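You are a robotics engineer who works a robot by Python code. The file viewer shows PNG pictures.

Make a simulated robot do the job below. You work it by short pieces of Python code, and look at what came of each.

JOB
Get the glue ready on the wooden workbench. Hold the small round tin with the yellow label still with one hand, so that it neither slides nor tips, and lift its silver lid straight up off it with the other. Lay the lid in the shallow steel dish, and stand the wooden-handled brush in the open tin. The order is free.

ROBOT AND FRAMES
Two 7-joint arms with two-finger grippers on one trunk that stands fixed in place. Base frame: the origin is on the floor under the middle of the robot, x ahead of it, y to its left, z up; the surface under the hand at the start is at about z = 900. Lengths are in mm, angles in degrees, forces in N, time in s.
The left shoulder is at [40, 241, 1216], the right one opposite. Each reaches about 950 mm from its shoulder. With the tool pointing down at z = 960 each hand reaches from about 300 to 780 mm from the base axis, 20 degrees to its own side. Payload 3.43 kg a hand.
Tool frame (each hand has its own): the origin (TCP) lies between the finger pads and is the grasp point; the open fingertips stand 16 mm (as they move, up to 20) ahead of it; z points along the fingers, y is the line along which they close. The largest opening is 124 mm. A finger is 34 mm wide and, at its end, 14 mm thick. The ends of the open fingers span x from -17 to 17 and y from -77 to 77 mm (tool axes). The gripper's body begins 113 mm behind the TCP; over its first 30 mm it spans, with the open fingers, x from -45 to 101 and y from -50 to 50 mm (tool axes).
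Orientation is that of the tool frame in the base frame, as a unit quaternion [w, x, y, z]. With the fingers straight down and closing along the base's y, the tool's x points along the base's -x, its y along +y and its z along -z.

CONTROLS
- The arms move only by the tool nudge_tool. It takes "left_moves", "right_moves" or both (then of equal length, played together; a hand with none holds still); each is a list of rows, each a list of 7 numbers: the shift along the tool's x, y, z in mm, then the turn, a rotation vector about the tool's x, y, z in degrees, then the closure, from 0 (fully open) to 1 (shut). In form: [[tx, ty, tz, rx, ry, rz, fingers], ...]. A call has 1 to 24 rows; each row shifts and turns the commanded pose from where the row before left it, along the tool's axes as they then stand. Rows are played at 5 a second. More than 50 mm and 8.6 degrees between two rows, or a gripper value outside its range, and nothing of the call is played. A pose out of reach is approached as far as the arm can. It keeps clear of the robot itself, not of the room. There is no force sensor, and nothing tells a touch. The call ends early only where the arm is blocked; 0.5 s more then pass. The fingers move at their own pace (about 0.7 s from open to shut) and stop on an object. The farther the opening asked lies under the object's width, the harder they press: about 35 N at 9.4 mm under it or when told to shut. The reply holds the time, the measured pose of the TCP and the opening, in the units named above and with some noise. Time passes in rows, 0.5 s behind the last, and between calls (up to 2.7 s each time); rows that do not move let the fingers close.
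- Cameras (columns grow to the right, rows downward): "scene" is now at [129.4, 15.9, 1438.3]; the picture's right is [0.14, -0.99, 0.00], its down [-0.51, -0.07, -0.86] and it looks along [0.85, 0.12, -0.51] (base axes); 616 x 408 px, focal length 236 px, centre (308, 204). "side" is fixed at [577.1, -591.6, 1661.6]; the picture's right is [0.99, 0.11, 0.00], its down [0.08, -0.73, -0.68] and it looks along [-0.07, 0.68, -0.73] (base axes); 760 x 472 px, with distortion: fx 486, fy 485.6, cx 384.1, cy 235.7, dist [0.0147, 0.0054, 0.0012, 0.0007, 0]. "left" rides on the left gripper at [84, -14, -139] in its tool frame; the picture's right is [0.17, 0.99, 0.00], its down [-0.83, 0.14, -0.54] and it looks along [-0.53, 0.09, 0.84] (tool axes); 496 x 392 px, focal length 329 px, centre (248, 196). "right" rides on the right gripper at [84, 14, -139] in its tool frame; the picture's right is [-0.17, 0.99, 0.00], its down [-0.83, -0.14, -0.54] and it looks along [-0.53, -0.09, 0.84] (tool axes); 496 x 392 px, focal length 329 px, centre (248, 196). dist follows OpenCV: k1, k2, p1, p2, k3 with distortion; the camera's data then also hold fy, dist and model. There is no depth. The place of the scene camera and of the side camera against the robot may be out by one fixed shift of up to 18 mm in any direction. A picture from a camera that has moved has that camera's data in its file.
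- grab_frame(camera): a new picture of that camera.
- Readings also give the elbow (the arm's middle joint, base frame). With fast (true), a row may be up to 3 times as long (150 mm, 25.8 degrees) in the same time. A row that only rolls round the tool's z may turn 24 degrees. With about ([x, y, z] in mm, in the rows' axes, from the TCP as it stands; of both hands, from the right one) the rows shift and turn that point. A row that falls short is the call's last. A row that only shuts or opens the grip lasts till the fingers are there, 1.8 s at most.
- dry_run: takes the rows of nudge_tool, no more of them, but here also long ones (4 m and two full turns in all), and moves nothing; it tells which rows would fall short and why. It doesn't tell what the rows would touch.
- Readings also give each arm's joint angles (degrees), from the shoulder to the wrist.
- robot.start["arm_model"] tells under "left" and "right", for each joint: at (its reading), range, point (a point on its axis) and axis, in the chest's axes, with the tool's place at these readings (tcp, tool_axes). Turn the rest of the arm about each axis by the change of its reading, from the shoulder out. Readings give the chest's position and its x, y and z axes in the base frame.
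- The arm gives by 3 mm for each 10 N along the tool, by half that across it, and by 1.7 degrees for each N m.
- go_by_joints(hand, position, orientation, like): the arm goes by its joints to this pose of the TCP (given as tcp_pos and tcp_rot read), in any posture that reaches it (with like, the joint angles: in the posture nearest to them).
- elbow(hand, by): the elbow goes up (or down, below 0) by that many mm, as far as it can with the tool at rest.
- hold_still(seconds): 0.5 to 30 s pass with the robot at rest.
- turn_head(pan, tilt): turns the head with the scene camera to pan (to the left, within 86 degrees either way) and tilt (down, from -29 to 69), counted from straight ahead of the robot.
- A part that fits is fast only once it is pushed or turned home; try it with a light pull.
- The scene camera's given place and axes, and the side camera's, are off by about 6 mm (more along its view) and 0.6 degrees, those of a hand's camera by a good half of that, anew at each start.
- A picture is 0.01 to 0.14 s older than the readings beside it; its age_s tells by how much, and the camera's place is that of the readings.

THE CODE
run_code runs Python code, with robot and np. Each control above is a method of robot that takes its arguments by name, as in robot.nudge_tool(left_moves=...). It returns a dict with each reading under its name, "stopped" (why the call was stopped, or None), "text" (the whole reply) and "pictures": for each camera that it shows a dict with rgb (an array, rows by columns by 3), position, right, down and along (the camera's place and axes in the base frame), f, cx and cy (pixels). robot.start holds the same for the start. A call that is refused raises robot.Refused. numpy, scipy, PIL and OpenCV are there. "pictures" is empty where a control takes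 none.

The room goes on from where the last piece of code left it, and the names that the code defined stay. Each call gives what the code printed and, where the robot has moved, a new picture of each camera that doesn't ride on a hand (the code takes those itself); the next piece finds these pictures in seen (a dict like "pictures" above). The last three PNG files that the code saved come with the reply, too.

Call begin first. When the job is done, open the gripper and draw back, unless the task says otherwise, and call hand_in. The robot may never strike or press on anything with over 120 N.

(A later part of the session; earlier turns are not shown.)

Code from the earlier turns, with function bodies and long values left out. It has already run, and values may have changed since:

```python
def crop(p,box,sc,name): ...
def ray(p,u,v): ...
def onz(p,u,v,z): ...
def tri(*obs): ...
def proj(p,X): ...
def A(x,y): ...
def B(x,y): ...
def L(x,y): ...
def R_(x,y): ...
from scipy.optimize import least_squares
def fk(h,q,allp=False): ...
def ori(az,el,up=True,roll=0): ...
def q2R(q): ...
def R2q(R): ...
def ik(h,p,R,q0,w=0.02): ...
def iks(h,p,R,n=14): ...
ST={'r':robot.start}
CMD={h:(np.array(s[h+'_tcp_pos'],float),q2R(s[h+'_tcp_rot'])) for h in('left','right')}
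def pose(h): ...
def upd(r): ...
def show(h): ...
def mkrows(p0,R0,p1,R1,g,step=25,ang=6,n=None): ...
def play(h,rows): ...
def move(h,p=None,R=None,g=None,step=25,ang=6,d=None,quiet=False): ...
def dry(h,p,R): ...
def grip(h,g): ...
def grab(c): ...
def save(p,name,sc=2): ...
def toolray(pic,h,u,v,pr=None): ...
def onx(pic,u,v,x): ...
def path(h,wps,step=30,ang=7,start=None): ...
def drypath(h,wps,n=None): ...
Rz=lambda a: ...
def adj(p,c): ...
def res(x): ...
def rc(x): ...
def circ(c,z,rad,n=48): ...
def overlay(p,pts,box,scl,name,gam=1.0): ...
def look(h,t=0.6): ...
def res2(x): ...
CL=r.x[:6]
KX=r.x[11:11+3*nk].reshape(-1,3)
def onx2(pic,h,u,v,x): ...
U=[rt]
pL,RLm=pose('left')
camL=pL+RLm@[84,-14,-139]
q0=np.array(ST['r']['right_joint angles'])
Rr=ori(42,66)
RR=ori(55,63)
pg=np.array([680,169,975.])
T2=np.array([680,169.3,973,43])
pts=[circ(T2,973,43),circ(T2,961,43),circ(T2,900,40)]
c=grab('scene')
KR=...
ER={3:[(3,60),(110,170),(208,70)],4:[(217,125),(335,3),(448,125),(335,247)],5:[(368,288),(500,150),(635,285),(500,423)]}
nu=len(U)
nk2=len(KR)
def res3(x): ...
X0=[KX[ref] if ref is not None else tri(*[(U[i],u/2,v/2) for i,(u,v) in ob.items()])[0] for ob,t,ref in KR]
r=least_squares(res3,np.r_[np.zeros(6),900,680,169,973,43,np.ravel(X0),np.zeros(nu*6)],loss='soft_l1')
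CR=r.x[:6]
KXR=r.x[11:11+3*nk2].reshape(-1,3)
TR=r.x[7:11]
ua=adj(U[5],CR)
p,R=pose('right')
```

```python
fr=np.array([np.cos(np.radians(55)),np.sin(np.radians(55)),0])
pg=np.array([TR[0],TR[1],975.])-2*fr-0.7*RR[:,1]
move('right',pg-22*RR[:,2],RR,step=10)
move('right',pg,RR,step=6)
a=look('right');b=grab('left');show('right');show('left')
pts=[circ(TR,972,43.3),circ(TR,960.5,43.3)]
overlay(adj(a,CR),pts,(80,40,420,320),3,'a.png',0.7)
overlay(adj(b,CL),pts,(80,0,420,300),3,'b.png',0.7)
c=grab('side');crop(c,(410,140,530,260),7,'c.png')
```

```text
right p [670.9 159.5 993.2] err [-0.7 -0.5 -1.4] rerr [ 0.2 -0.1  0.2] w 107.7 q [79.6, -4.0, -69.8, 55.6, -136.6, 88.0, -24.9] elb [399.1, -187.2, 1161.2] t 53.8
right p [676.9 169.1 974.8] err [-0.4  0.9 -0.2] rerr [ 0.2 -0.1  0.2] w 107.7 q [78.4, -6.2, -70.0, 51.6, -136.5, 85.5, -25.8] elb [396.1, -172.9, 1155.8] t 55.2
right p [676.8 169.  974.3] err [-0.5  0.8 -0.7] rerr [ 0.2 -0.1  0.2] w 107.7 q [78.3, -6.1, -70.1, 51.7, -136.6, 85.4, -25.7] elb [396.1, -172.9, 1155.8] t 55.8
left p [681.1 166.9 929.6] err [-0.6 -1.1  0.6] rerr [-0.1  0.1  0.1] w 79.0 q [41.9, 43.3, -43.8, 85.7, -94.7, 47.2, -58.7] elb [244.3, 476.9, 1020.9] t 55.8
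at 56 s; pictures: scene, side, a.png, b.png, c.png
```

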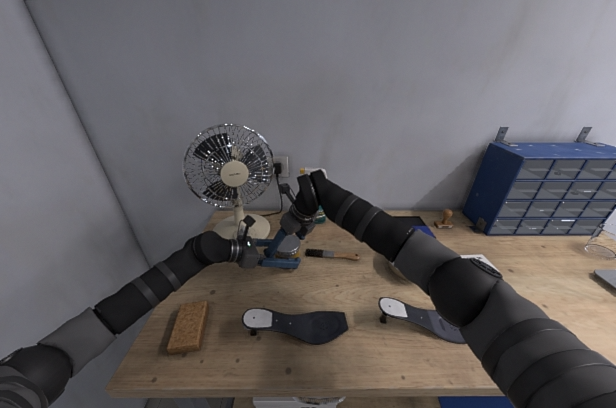

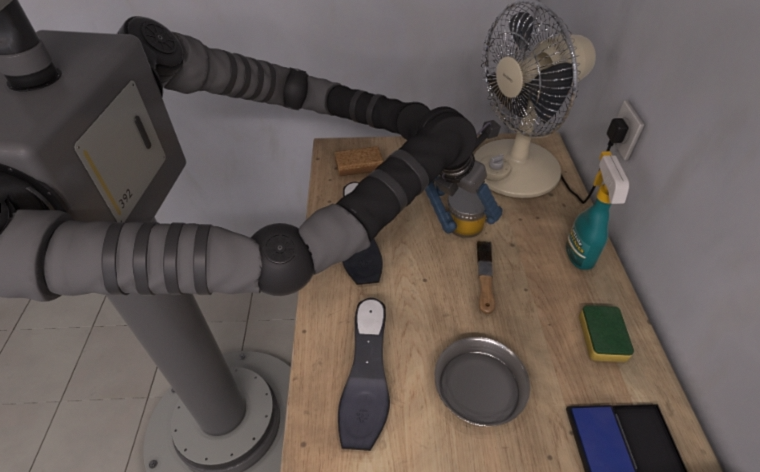

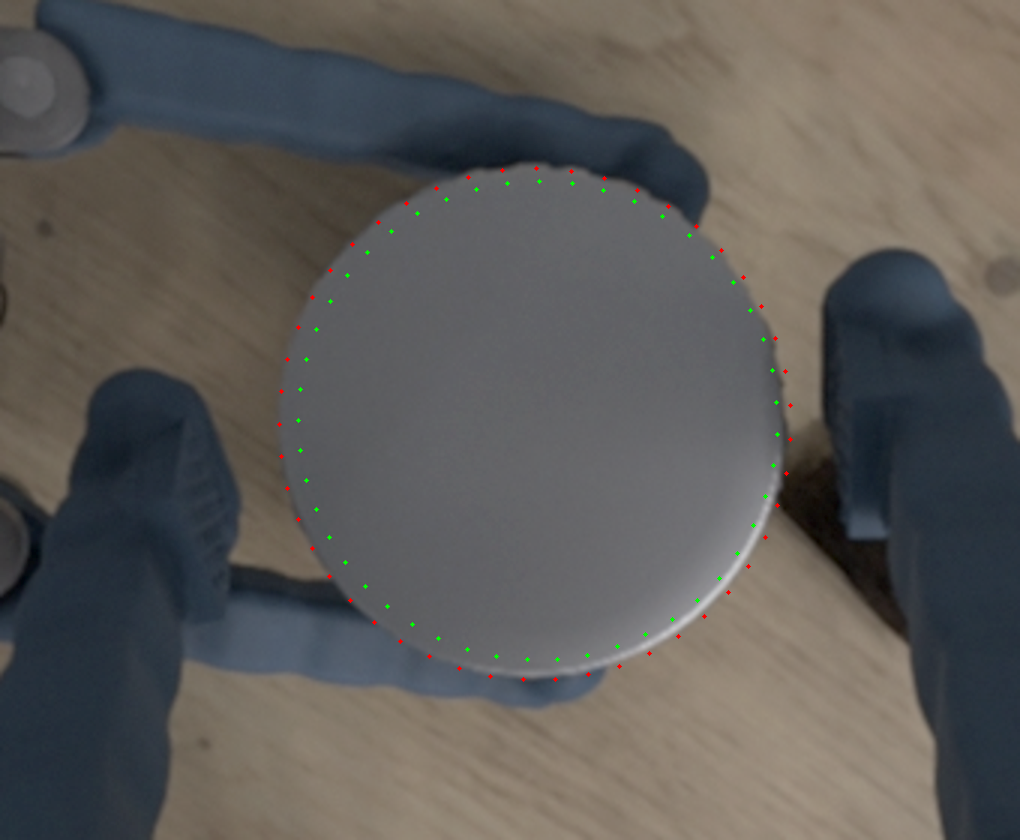

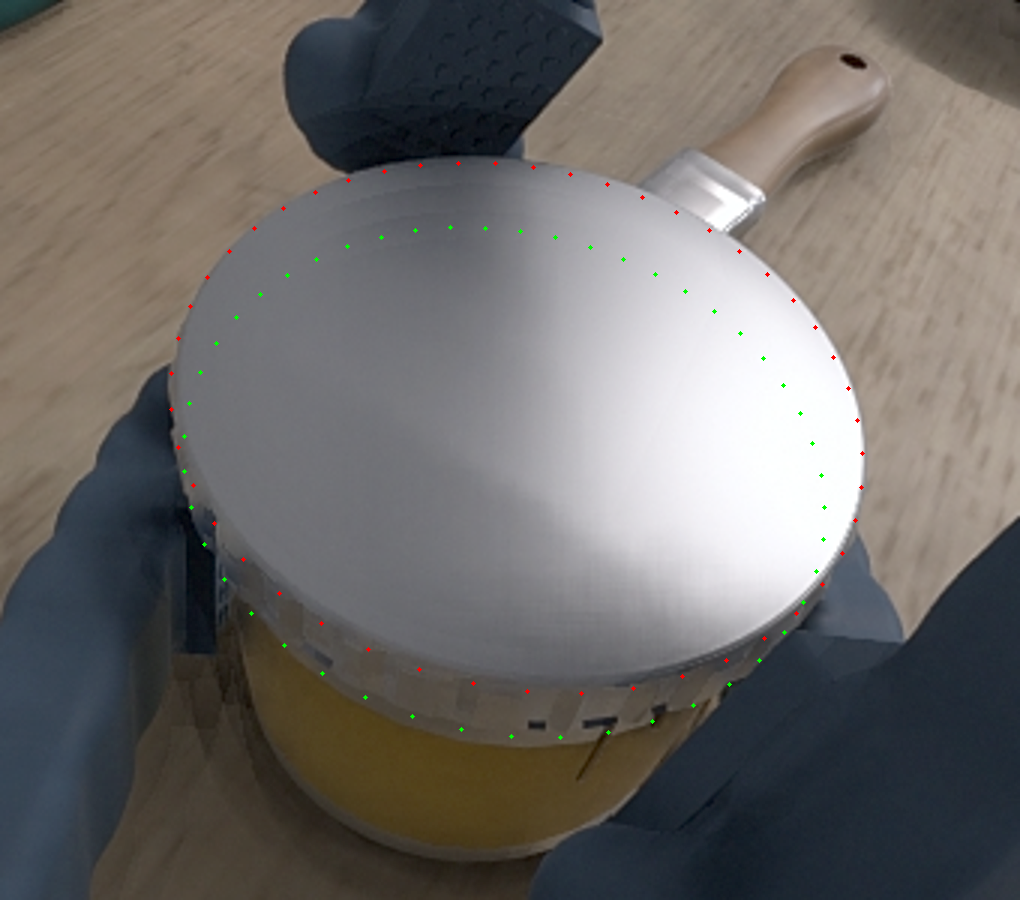

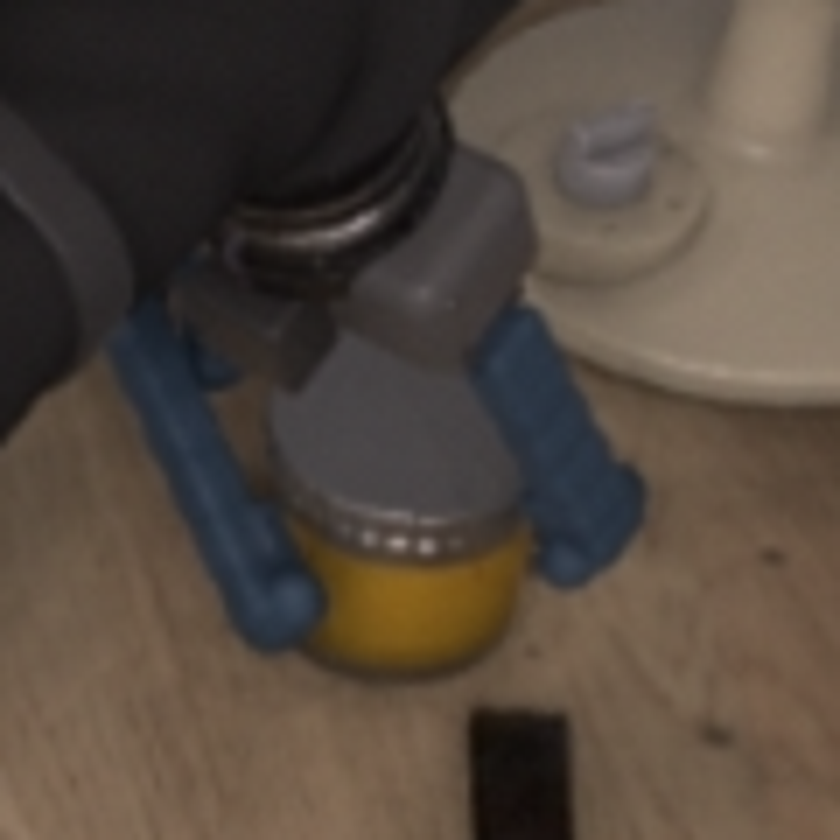

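```python
aa=adj(a,CR);bb=adj(b,CL);p,R=pose('right')
for n,u,v in [('ball',(885,308),(338,72)),('pad far back',(848,538),(600,40))]:
    X,e=tri((aa,80+u[0]/3,40+u[1]/3),(bb,80+v[0]/3,v[1]/3));print(n,X,R.T@(X-p),e)
X,e=tri((aa,80+533/3,40+421/3),(bb,80+517/3,400/3));print('lid',X,e)
grip('right',1-93/124)
a=look('right');b=grab('left')
overlay(adj(a,CR),pts,(80,40,420,320),3,'a.png',0.7)
overlay(adj(b,CL),pts,(80,0,420,300),3,'b.png',0.6)
```

```text
ball [734.2 145.6 976.6] [13.5 60.4  4. ] [0.7, 0.7]
pad far back [704.4 125.2 988.2] [-11.4  47.7 -21.6] [0.1, 0.1]
lid [680.2 170.2 968.2] [0.2, 0.2]
right p [676.9 169.  974.3] err [-0.4  0.8 -0.7] rerr [ 0.2 -0.1  0.2] w 92.4 q [78.3, -6.1, -70.1, 51.7, -136.5, 85.4, -25.7] elb [396.1, -172.9, 1155.8] t 56.7
at 57 s; pictures: scene, side, a.png, b.png
```

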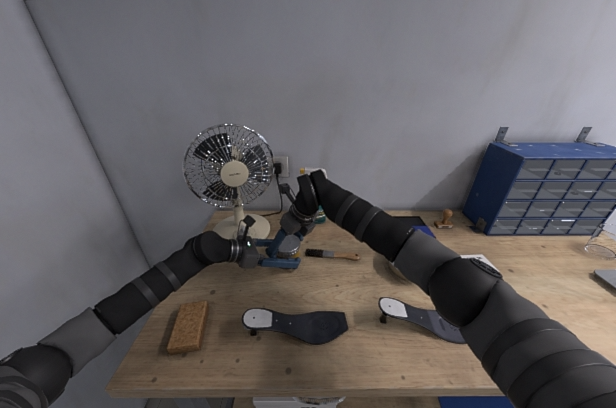

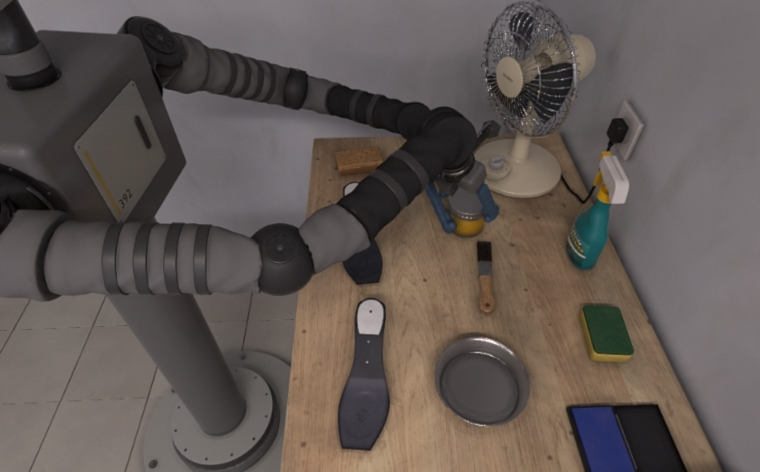

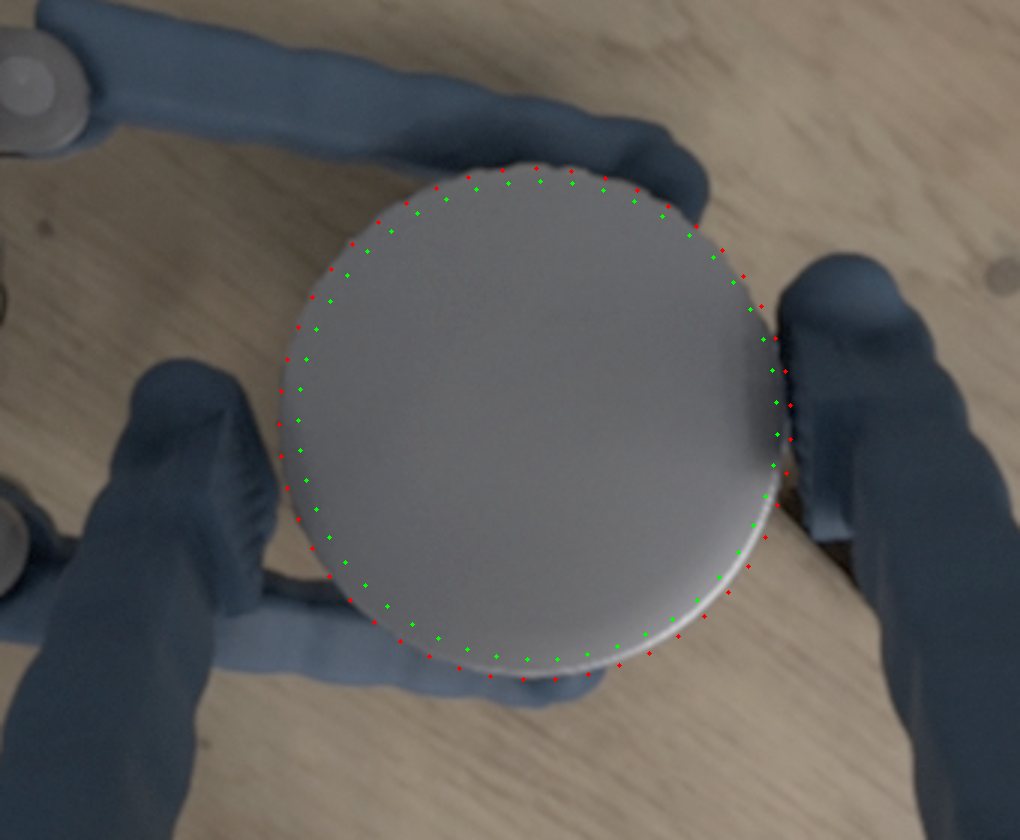

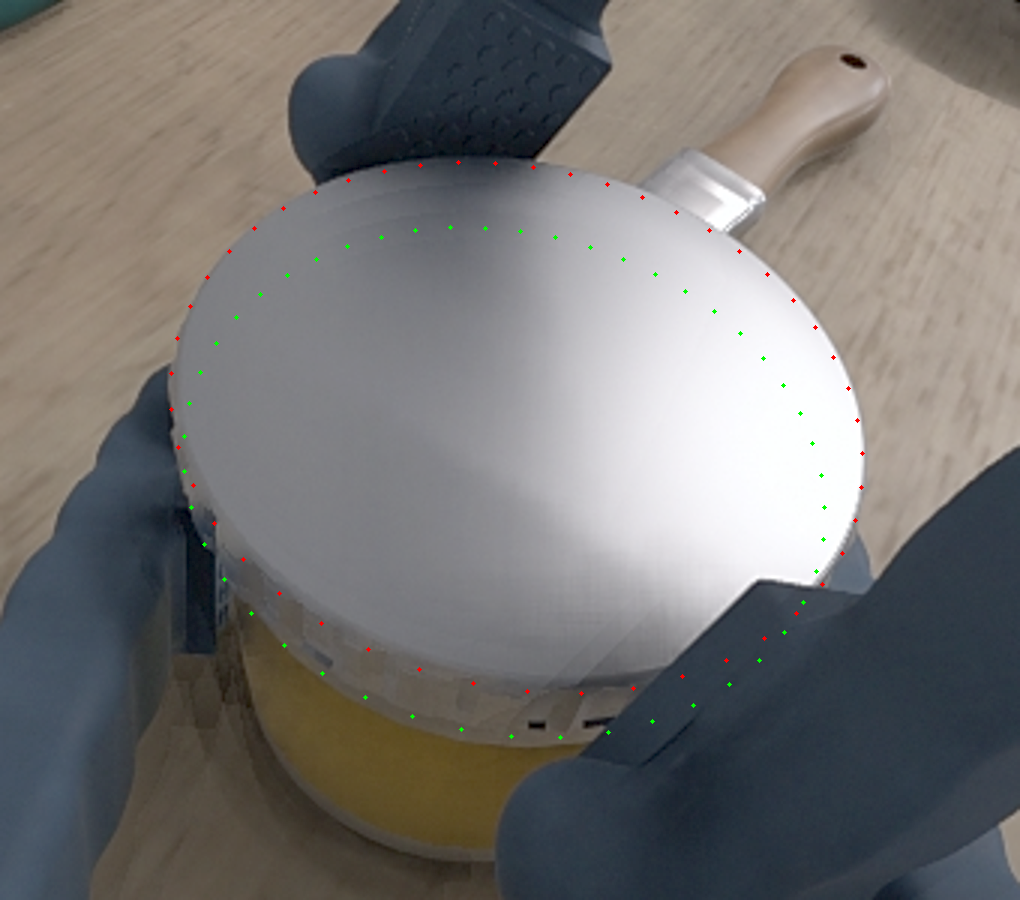

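```python
move('right',d=[0,0,-3.5])
move('left',d=[-0.3,-0.5,-2.5],g=1-64/124)
for w in (88,84,80,72):
    grip('right',1-w/124)
a=look('right');b=grab('left');show('left')
overlay(adj(a,CR),pts,(80,40,420,320),3,'a.png',0.7)
overlay(adj(b,CL),pts,(80,0,420,300),3,'b.png',0.6)
c=grab('side');crop(c,(410,140,530,260),7,'c.png')
b0=b;c0=c
```

```text
right p [676.1 169.1 970. ] err [-1.2  0.9 -1.5] rerr [ 0.2 -0.1  0.2] w 92.4 q [78.1, -6.1, -70.1, 51.6, -136.6, 85.2, -25.6] elb [394.4, -173.6, 1150.8] t 57.9
left p [681.1 167.  929.6] err [-0.3 -0.5  3.1] rerr [-0.1  0.1  0.1] w 79.0 q [41.9, 43.3, -43.8, 85.6, -94.6, 47.2, -58.8] elb [246.8, 478.0, 1020.9] t 58.4
right p [676.4 168.5 969.9] err [-0.9  0.3 -1.6] rerr [ 0.2 -0.1  0.2] w 88.0 q [78.0, -6.1, -70.1, 51.5, -136.5, 85.0, -25.8] elb [395.8, -175.0, 1150.2] t 59.9
right p [677.5 168.3 970.2] err [ 0.2  0.1 -1.3] rerr [ 0.  -0.1  0.1] w 86.9 q [78.0, -6.1, -70.1, 51.4, -136.6, 85.0, -25.8] elb [395.8, -175.0, 1150.2] t 60.4
right p [677.4 168.3 970.2] err [ 0.1  0.1 -1.3] rerr [-0.1 -0.2  0.2] w 86.9 q [78.0, -6.1, -70.2, 51.5, -136.7, 85.0, -25.6] elb [395.8, -175.0, 1150.2] t 61.4
right p [677.4 168.3 970.3] err [ 0.1  0.1 -1.2] rerr [ 0.1 -0.   0.2] w 86.6 q [78.0, -6.1, -70.2, 51.6, -136.7, 85.0, -25.5] elb [395.8, -175.0, 1150.2] t 62.4
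left p [680.8 167.4 929.7] err [-0.6 -0.1  3.2] rerr [-0.1  0.   0.2] w 79.0 q [41.8, 43.4, -43.7, 85.7, -94.5, 47.2, -58.9] elb [243.8, 477.7, 1020.2] t 63.0
at 63 s; pictures: scene, side, a.png, b.png, c.png
```

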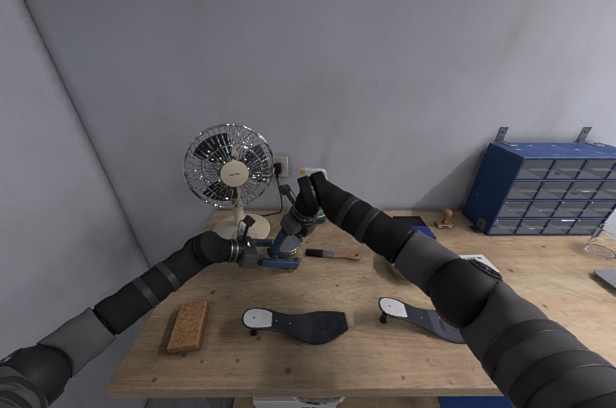

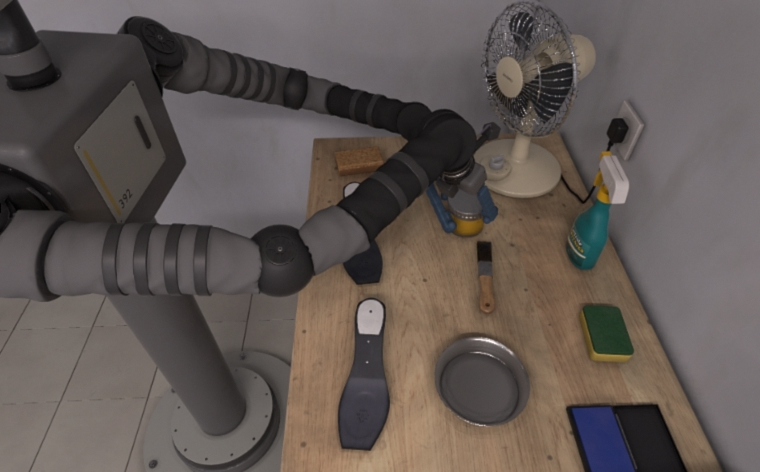

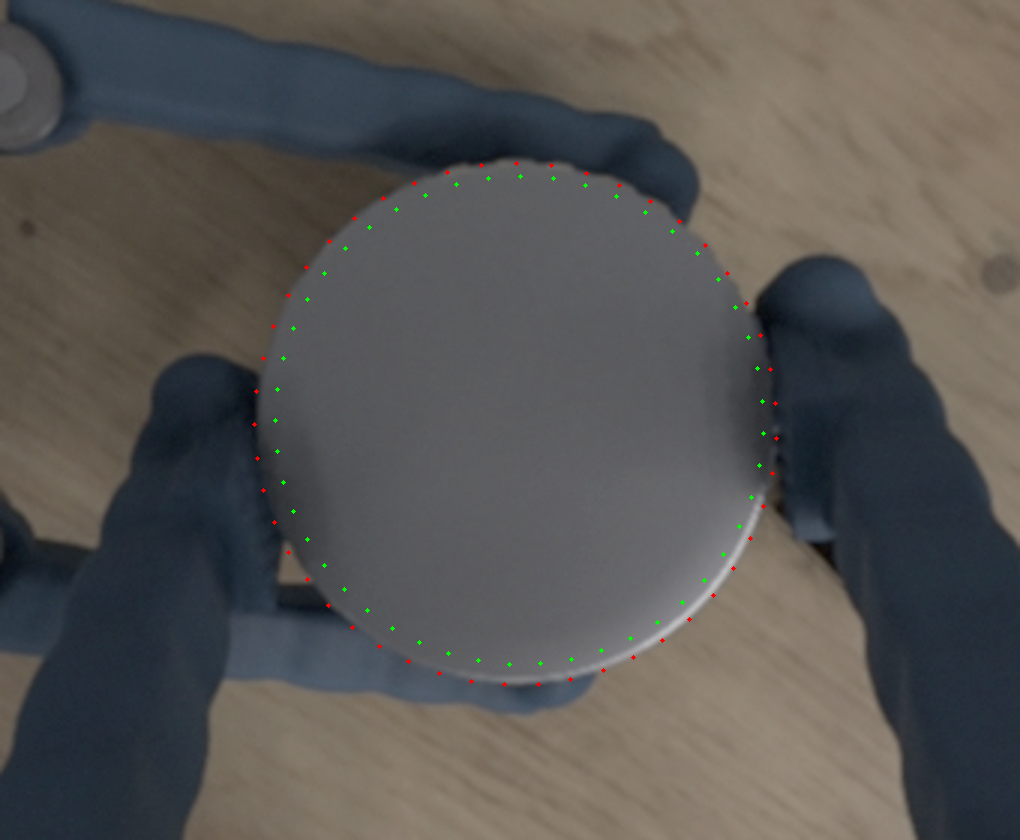

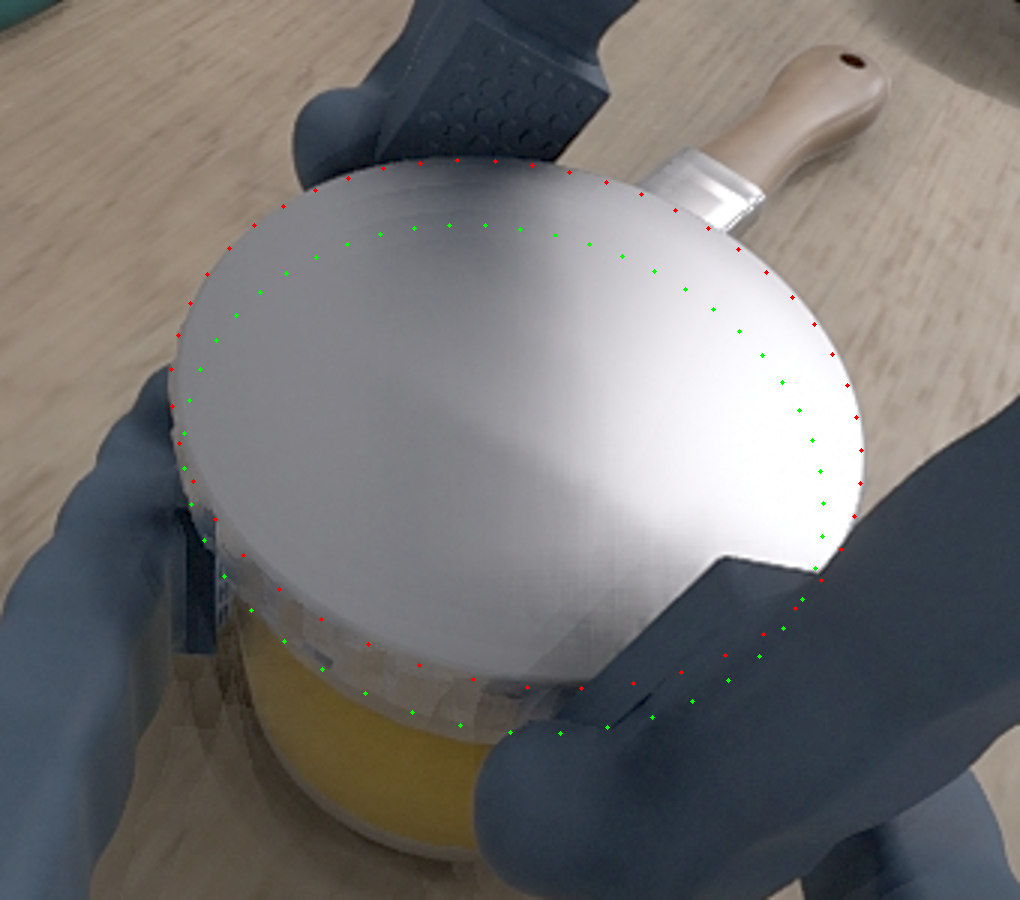

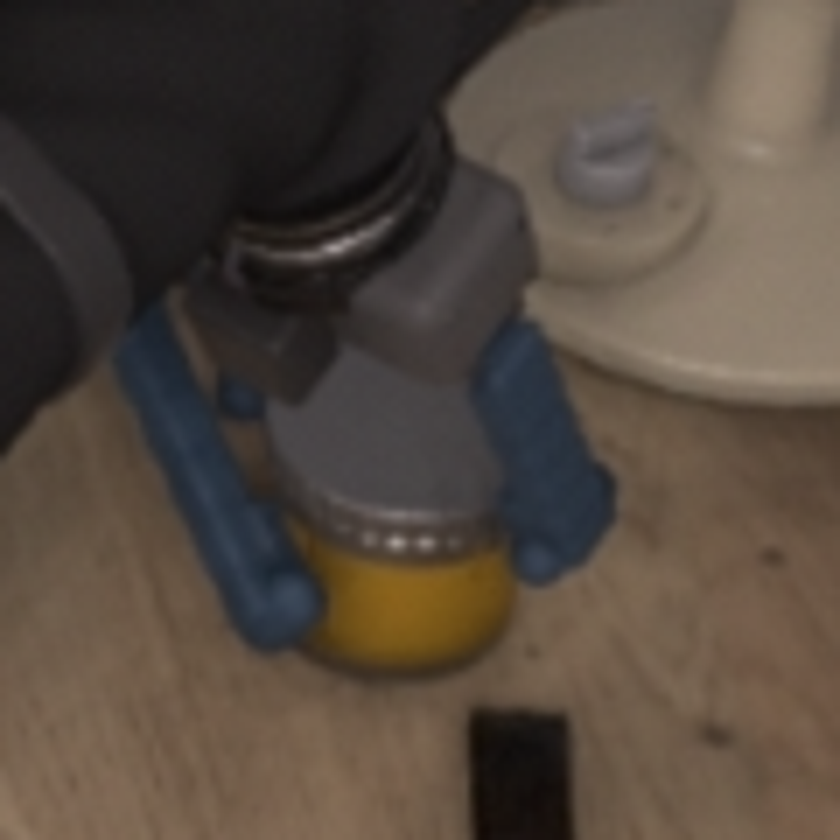

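```python
for i in range(8):
    move('right',d=[0,0,2.5],step=1.3,quiet=True)
    pl,_=pose('left');pr,_=pose('right')
    print(i,'R',pr,pr-CMD['right'][0],ST['r']['right_gripper_width'],'L',pl,ST['r']['left_gripper_width'])
    if pl[2]>931.0 or ST['r']['right_gripper_width']<83: break
b=look('left');a=grab('right')
overlay(adj(a,CR),pts,(80,40,420,320),3,'a.png',0.7)
overlay(adj(b,CL),pts,(80,0,420,300),3,'b.png',0.6)
c=grab('side');crop(c,(410,140,530,260),7,'c.png')
```

```text
0 R [677.4 168.4 970.3] [ 0.1  0.2 -3.7] 86.6 L [680.8 167.4 929.7] 79.0
1 R [677.3 170.4 976. ] [ 0.   2.2 -0.5] 86.6 L [680.1 168.6 930.5] 79.0
2 R [676.9 169.9 979. ] [-0.4  1.7 -0. ] 86.6 L [680.1 168.5 930.5] 79.0
3 R [678.7 168.9 981. ] [ 1.4  0.7 -0.5] 86.6 L [680.1 168.5 930.5] 79.0
4 R [677.8 169.4 982.8] [ 0.5  1.2 -1.2] 86.6 L [680.1 168.5 930.5] 79.0
5 R [678.3 169.6 985.6] [ 1.   1.4 -0.9] 86.6 L [680.1 168.5 930.5] 79.0
6 R [678.4 168.7 988.3] [ 1.1  0.5 -0.7] 86.6 L [680.1 168.5 930.5] 79.0
7 R [677.5 168.8 991.2] [ 0.2  0.6 -0.3] 86.6 L [680.1 168.5 930.5] 79.0
at 70 s; pictures: scene, side, a.png, b.png, c.png
```

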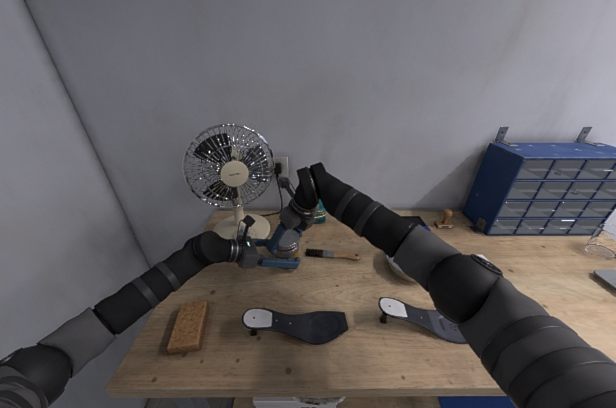

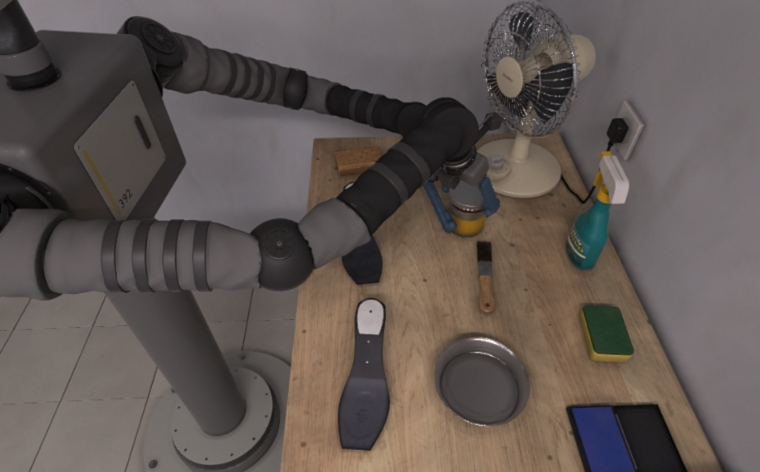

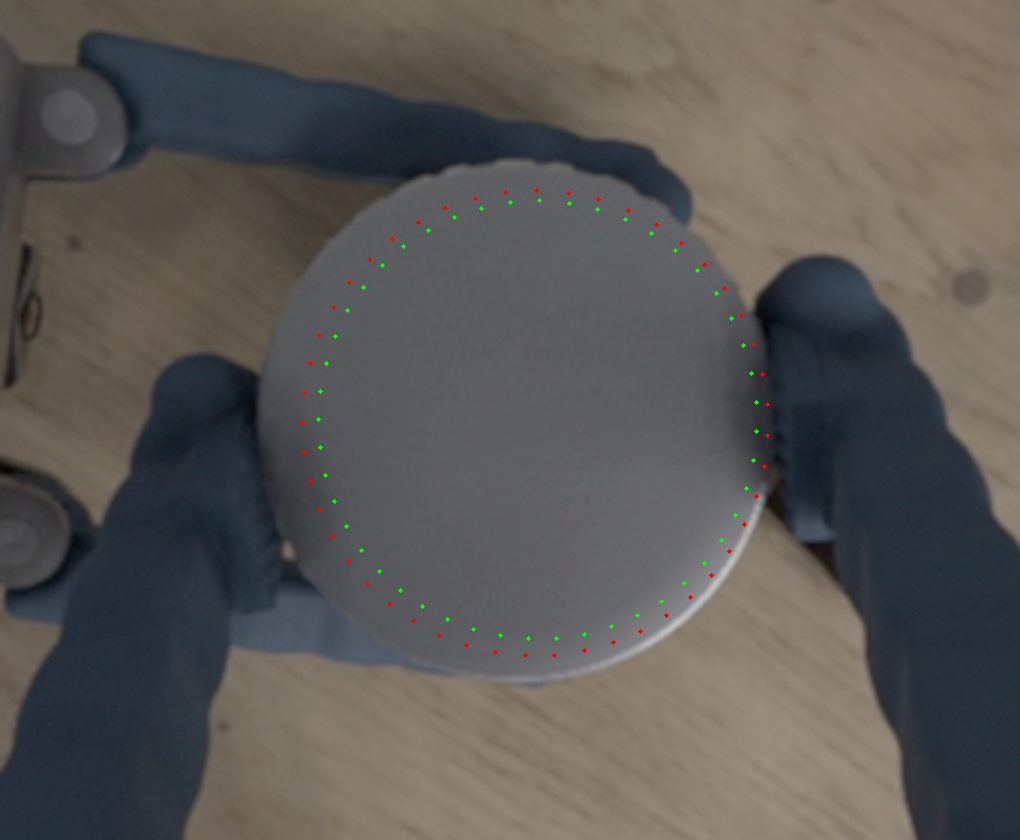

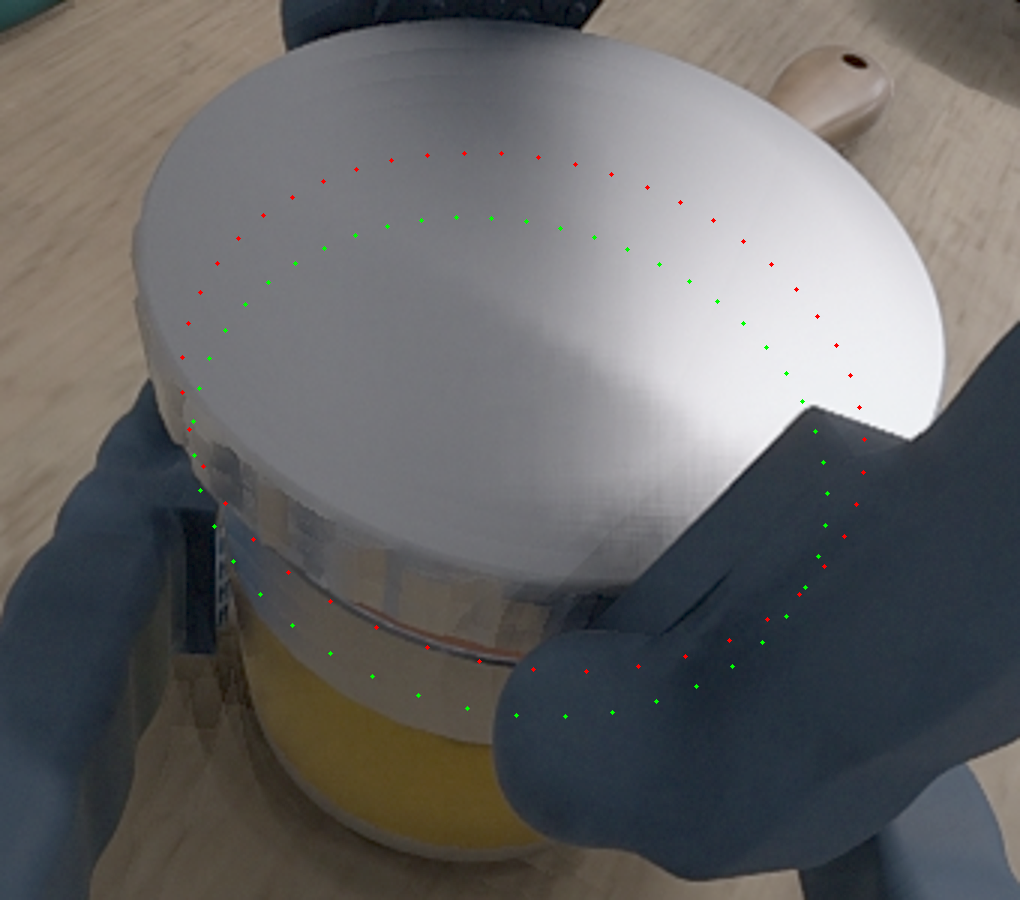

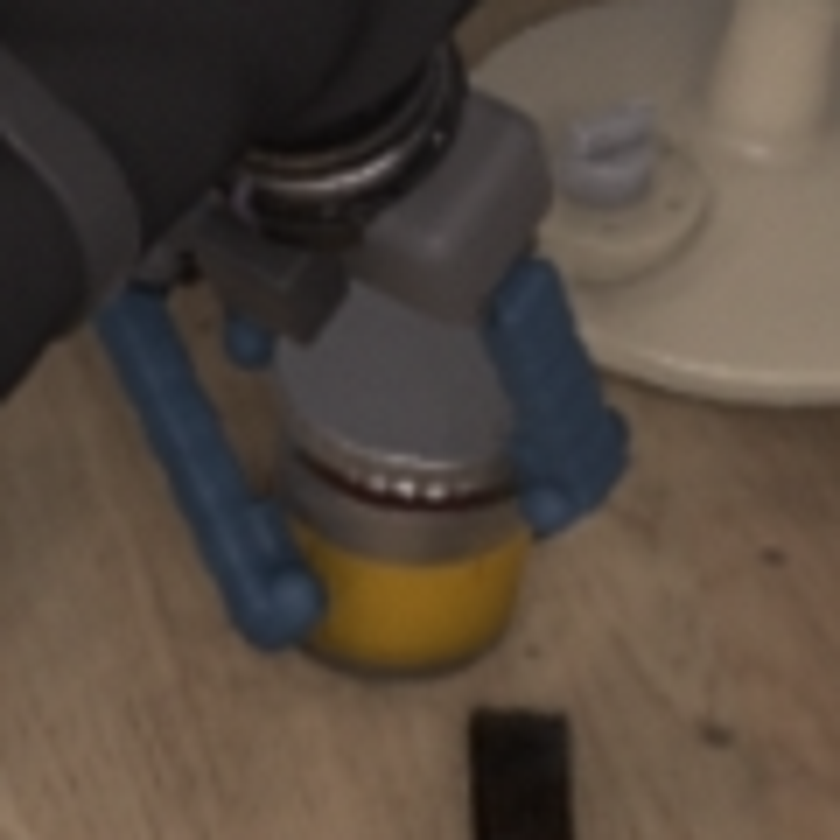

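```python
move('right',d=[0,0,18],step=6)
move('right',[668,60,1030],ori(45,63),step=20,ang=4)
b=look('left');overlay(adj(b,CL),[circ(TR,970,40.5)],(80,0,420,300),3,'b.png',0.7);bo=b
UA=[adj(u,CR) for u in U]
ED={2:[(492,185),(837,175),(665,0),(660,346)],1:[(483,480),(390,562),(350,377)],0:[(307,565),(473,575),(400,628),(385,514)],3:[(965,253),(970,621),(776,450)]}
r=least_squares(lambda x:[np.hypot(*(onz(UA[i],u/2,v/2,x[2])[:2]-x[:2]))-x[3] for i in ED for u,v in ED[i]],[700,-210,930,80]);print(r.x,r.fun);DISH=r.x
r=least_squares(lambda x:[np.hypot(*(onz(UA[2],u/2,v/2,903)[:2]-x[:2]))-x[2] for u,v in [(521,190),(786,185),(655,56),(655,321)]],[700,-210,60]);print(r.x)
overlay(UA[2],[circ(DISH,DISH[2],DISH[3]),circ(DISH,903,r.x[2])],(220,0,440,200),4,'a.png')
overlay(UA[1],[circ(DISH,DISH[2],DISH[3]),circ(DISH,903,r.x[2])],(100,160,280,300),5,'c.png')
```

```text
right p [ 678.5  167.9 1008.2] err [ 1.2 -0.3 -1.3] rerr [ 0.1 -0.1  0. ] w 86.6 q [81.0, -6.6, -68.2, 51.2, -137.3, 89.0, -27.1] elb [396.7, -168.4, 1171.9] t 70.8
right p [ 667.8   60.3 1026.9] err [-0.2  0.3 -3.1] rerr [ 0.2 -0.   0.2] w 86.6 q [79.6, 10.6, -67.9, 74.6, -141.4, 95.9, -14.5] elb [401.6, -283.0, 1164.4] t 72.5
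[ 698.6 -211.   937.6   75.2] [-0.6  0.6 -1.2  0.3  0.8  2.  -0.3 -1.   0.4 -1.8  0.6  1.   0.6 -1.5]
[ 699.1 -212.3   64.4]
at 73 s; pictures: scene, side, b.png, a.png, c.png
```

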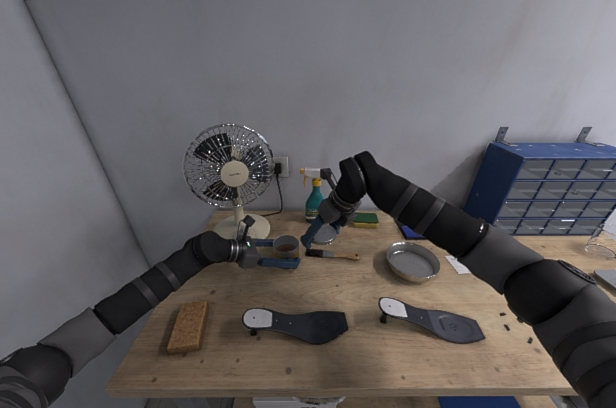

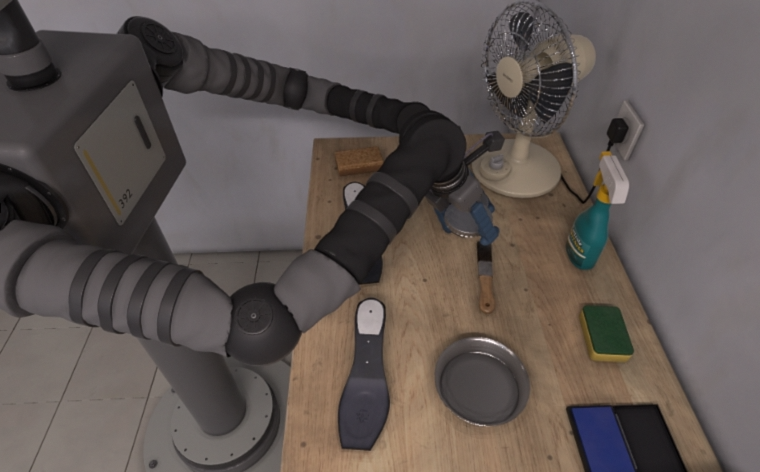

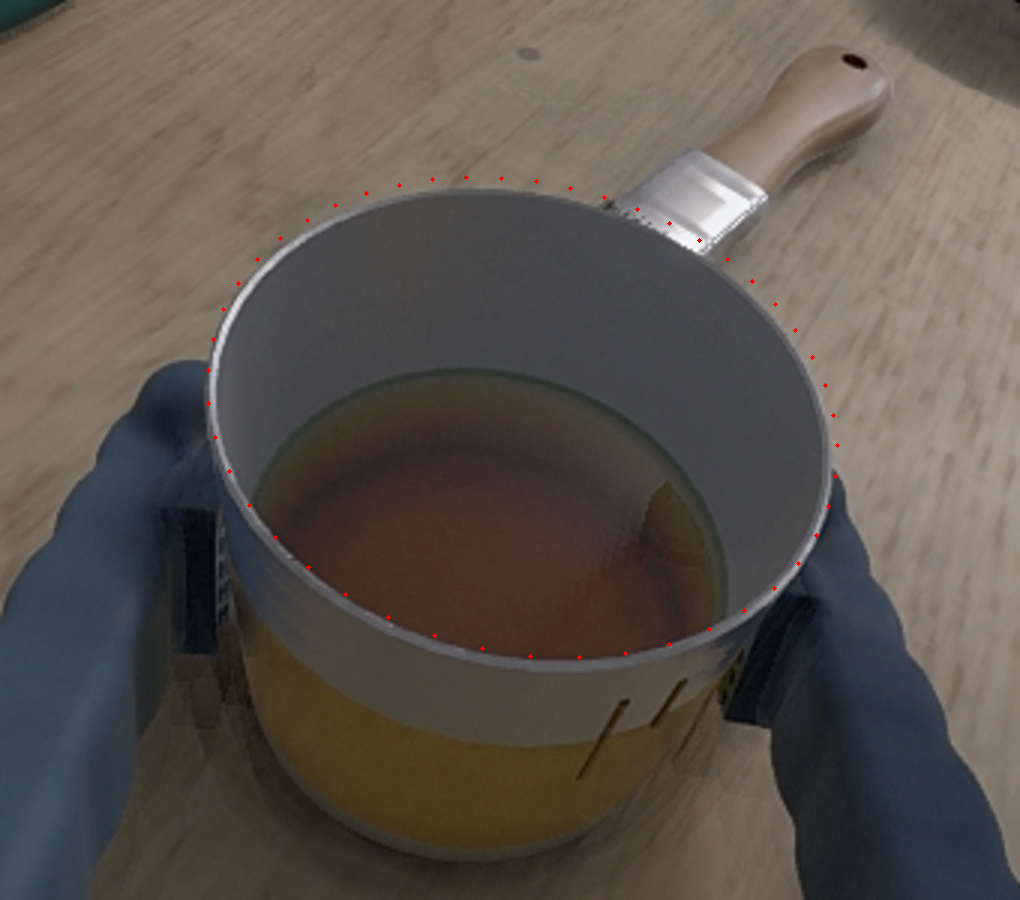

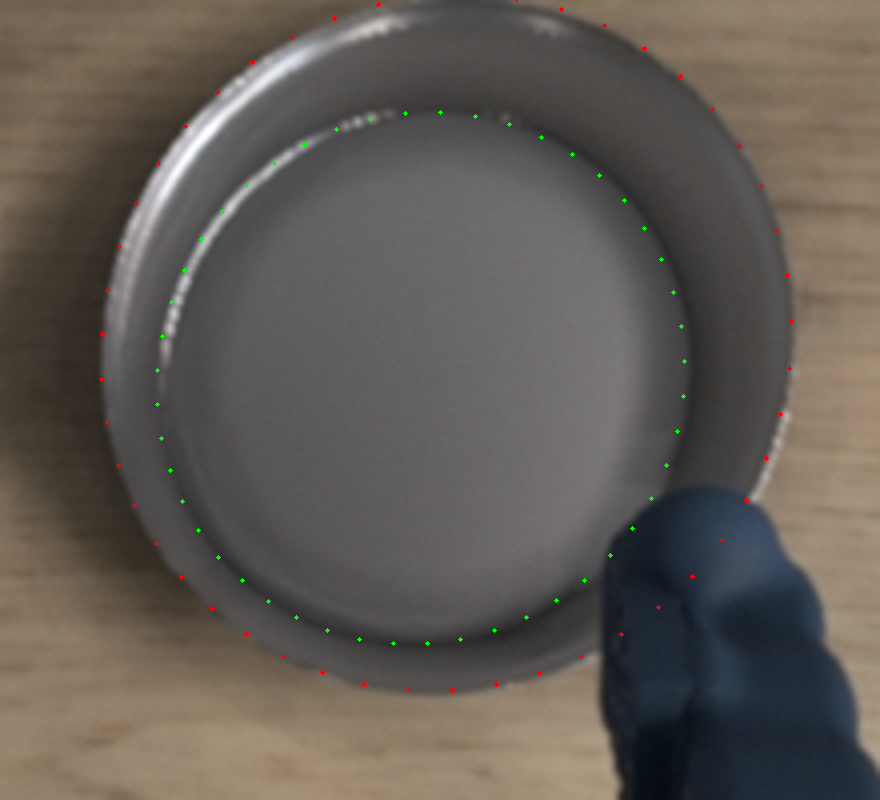

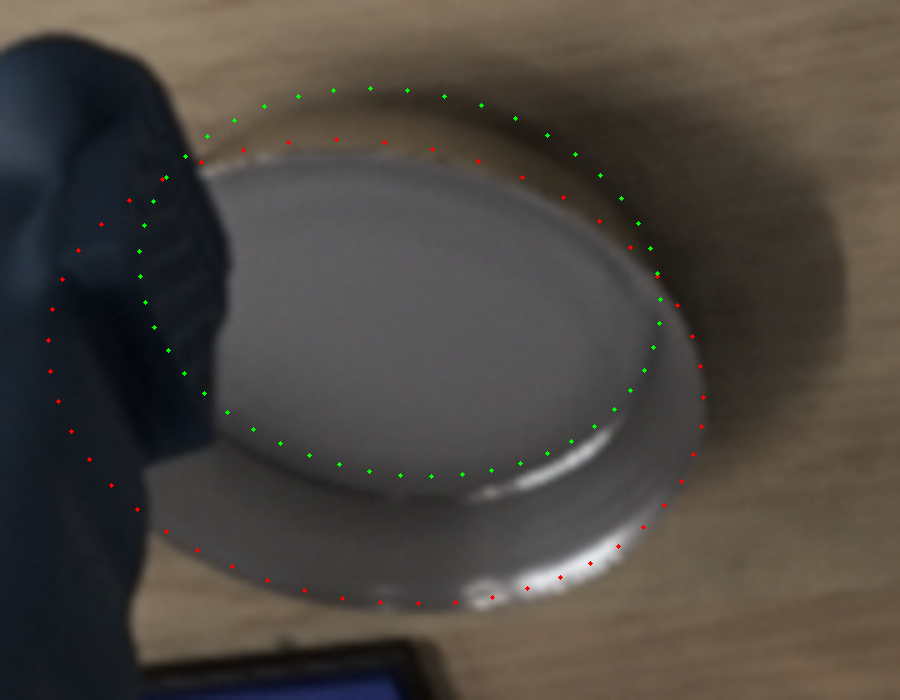

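```python
RD=ori(12,63)
move('right',[690,-120,1020],ori(25,63),step=25)
move('right',[698,-211.5,985],RD,step=20)
a=look('right');aa=adj(a,CR)
overlay(aa,[circ(DISH,DISH[2],DISH[3])],(60,20,440,340),3,'a.png',0.8)
c=grab('side');crop(c,(400,260,560,440),5,'c.png')
c=grab('scene');crop(c,(350,190,480,300),7,'b.png')
```

```text
right p [ 688.5 -118.6 1017.7] err [-1.5  1.4 -2.3] rerr [ 0.2  0.1 -0. ] w 86.6 q [76.5, 29.9, -65.7, 86.0, -145.3, 98.3, -4.2] elb [362.9, -400.1, 1150.3] t 75.2
right p [ 697.9 -211.1  982.5] err [-0.1  0.4 -2.5] rerr [0.1 0.  0.4] w 86.6 q [72.1, 37.7, -64.7, 87.3, -148.4, 95.9, 3.7] elb [333.9, -445.8, 1133.0] t 76.8
at 77 s; pictures: scene, side, a.png, c.png, b.png
```

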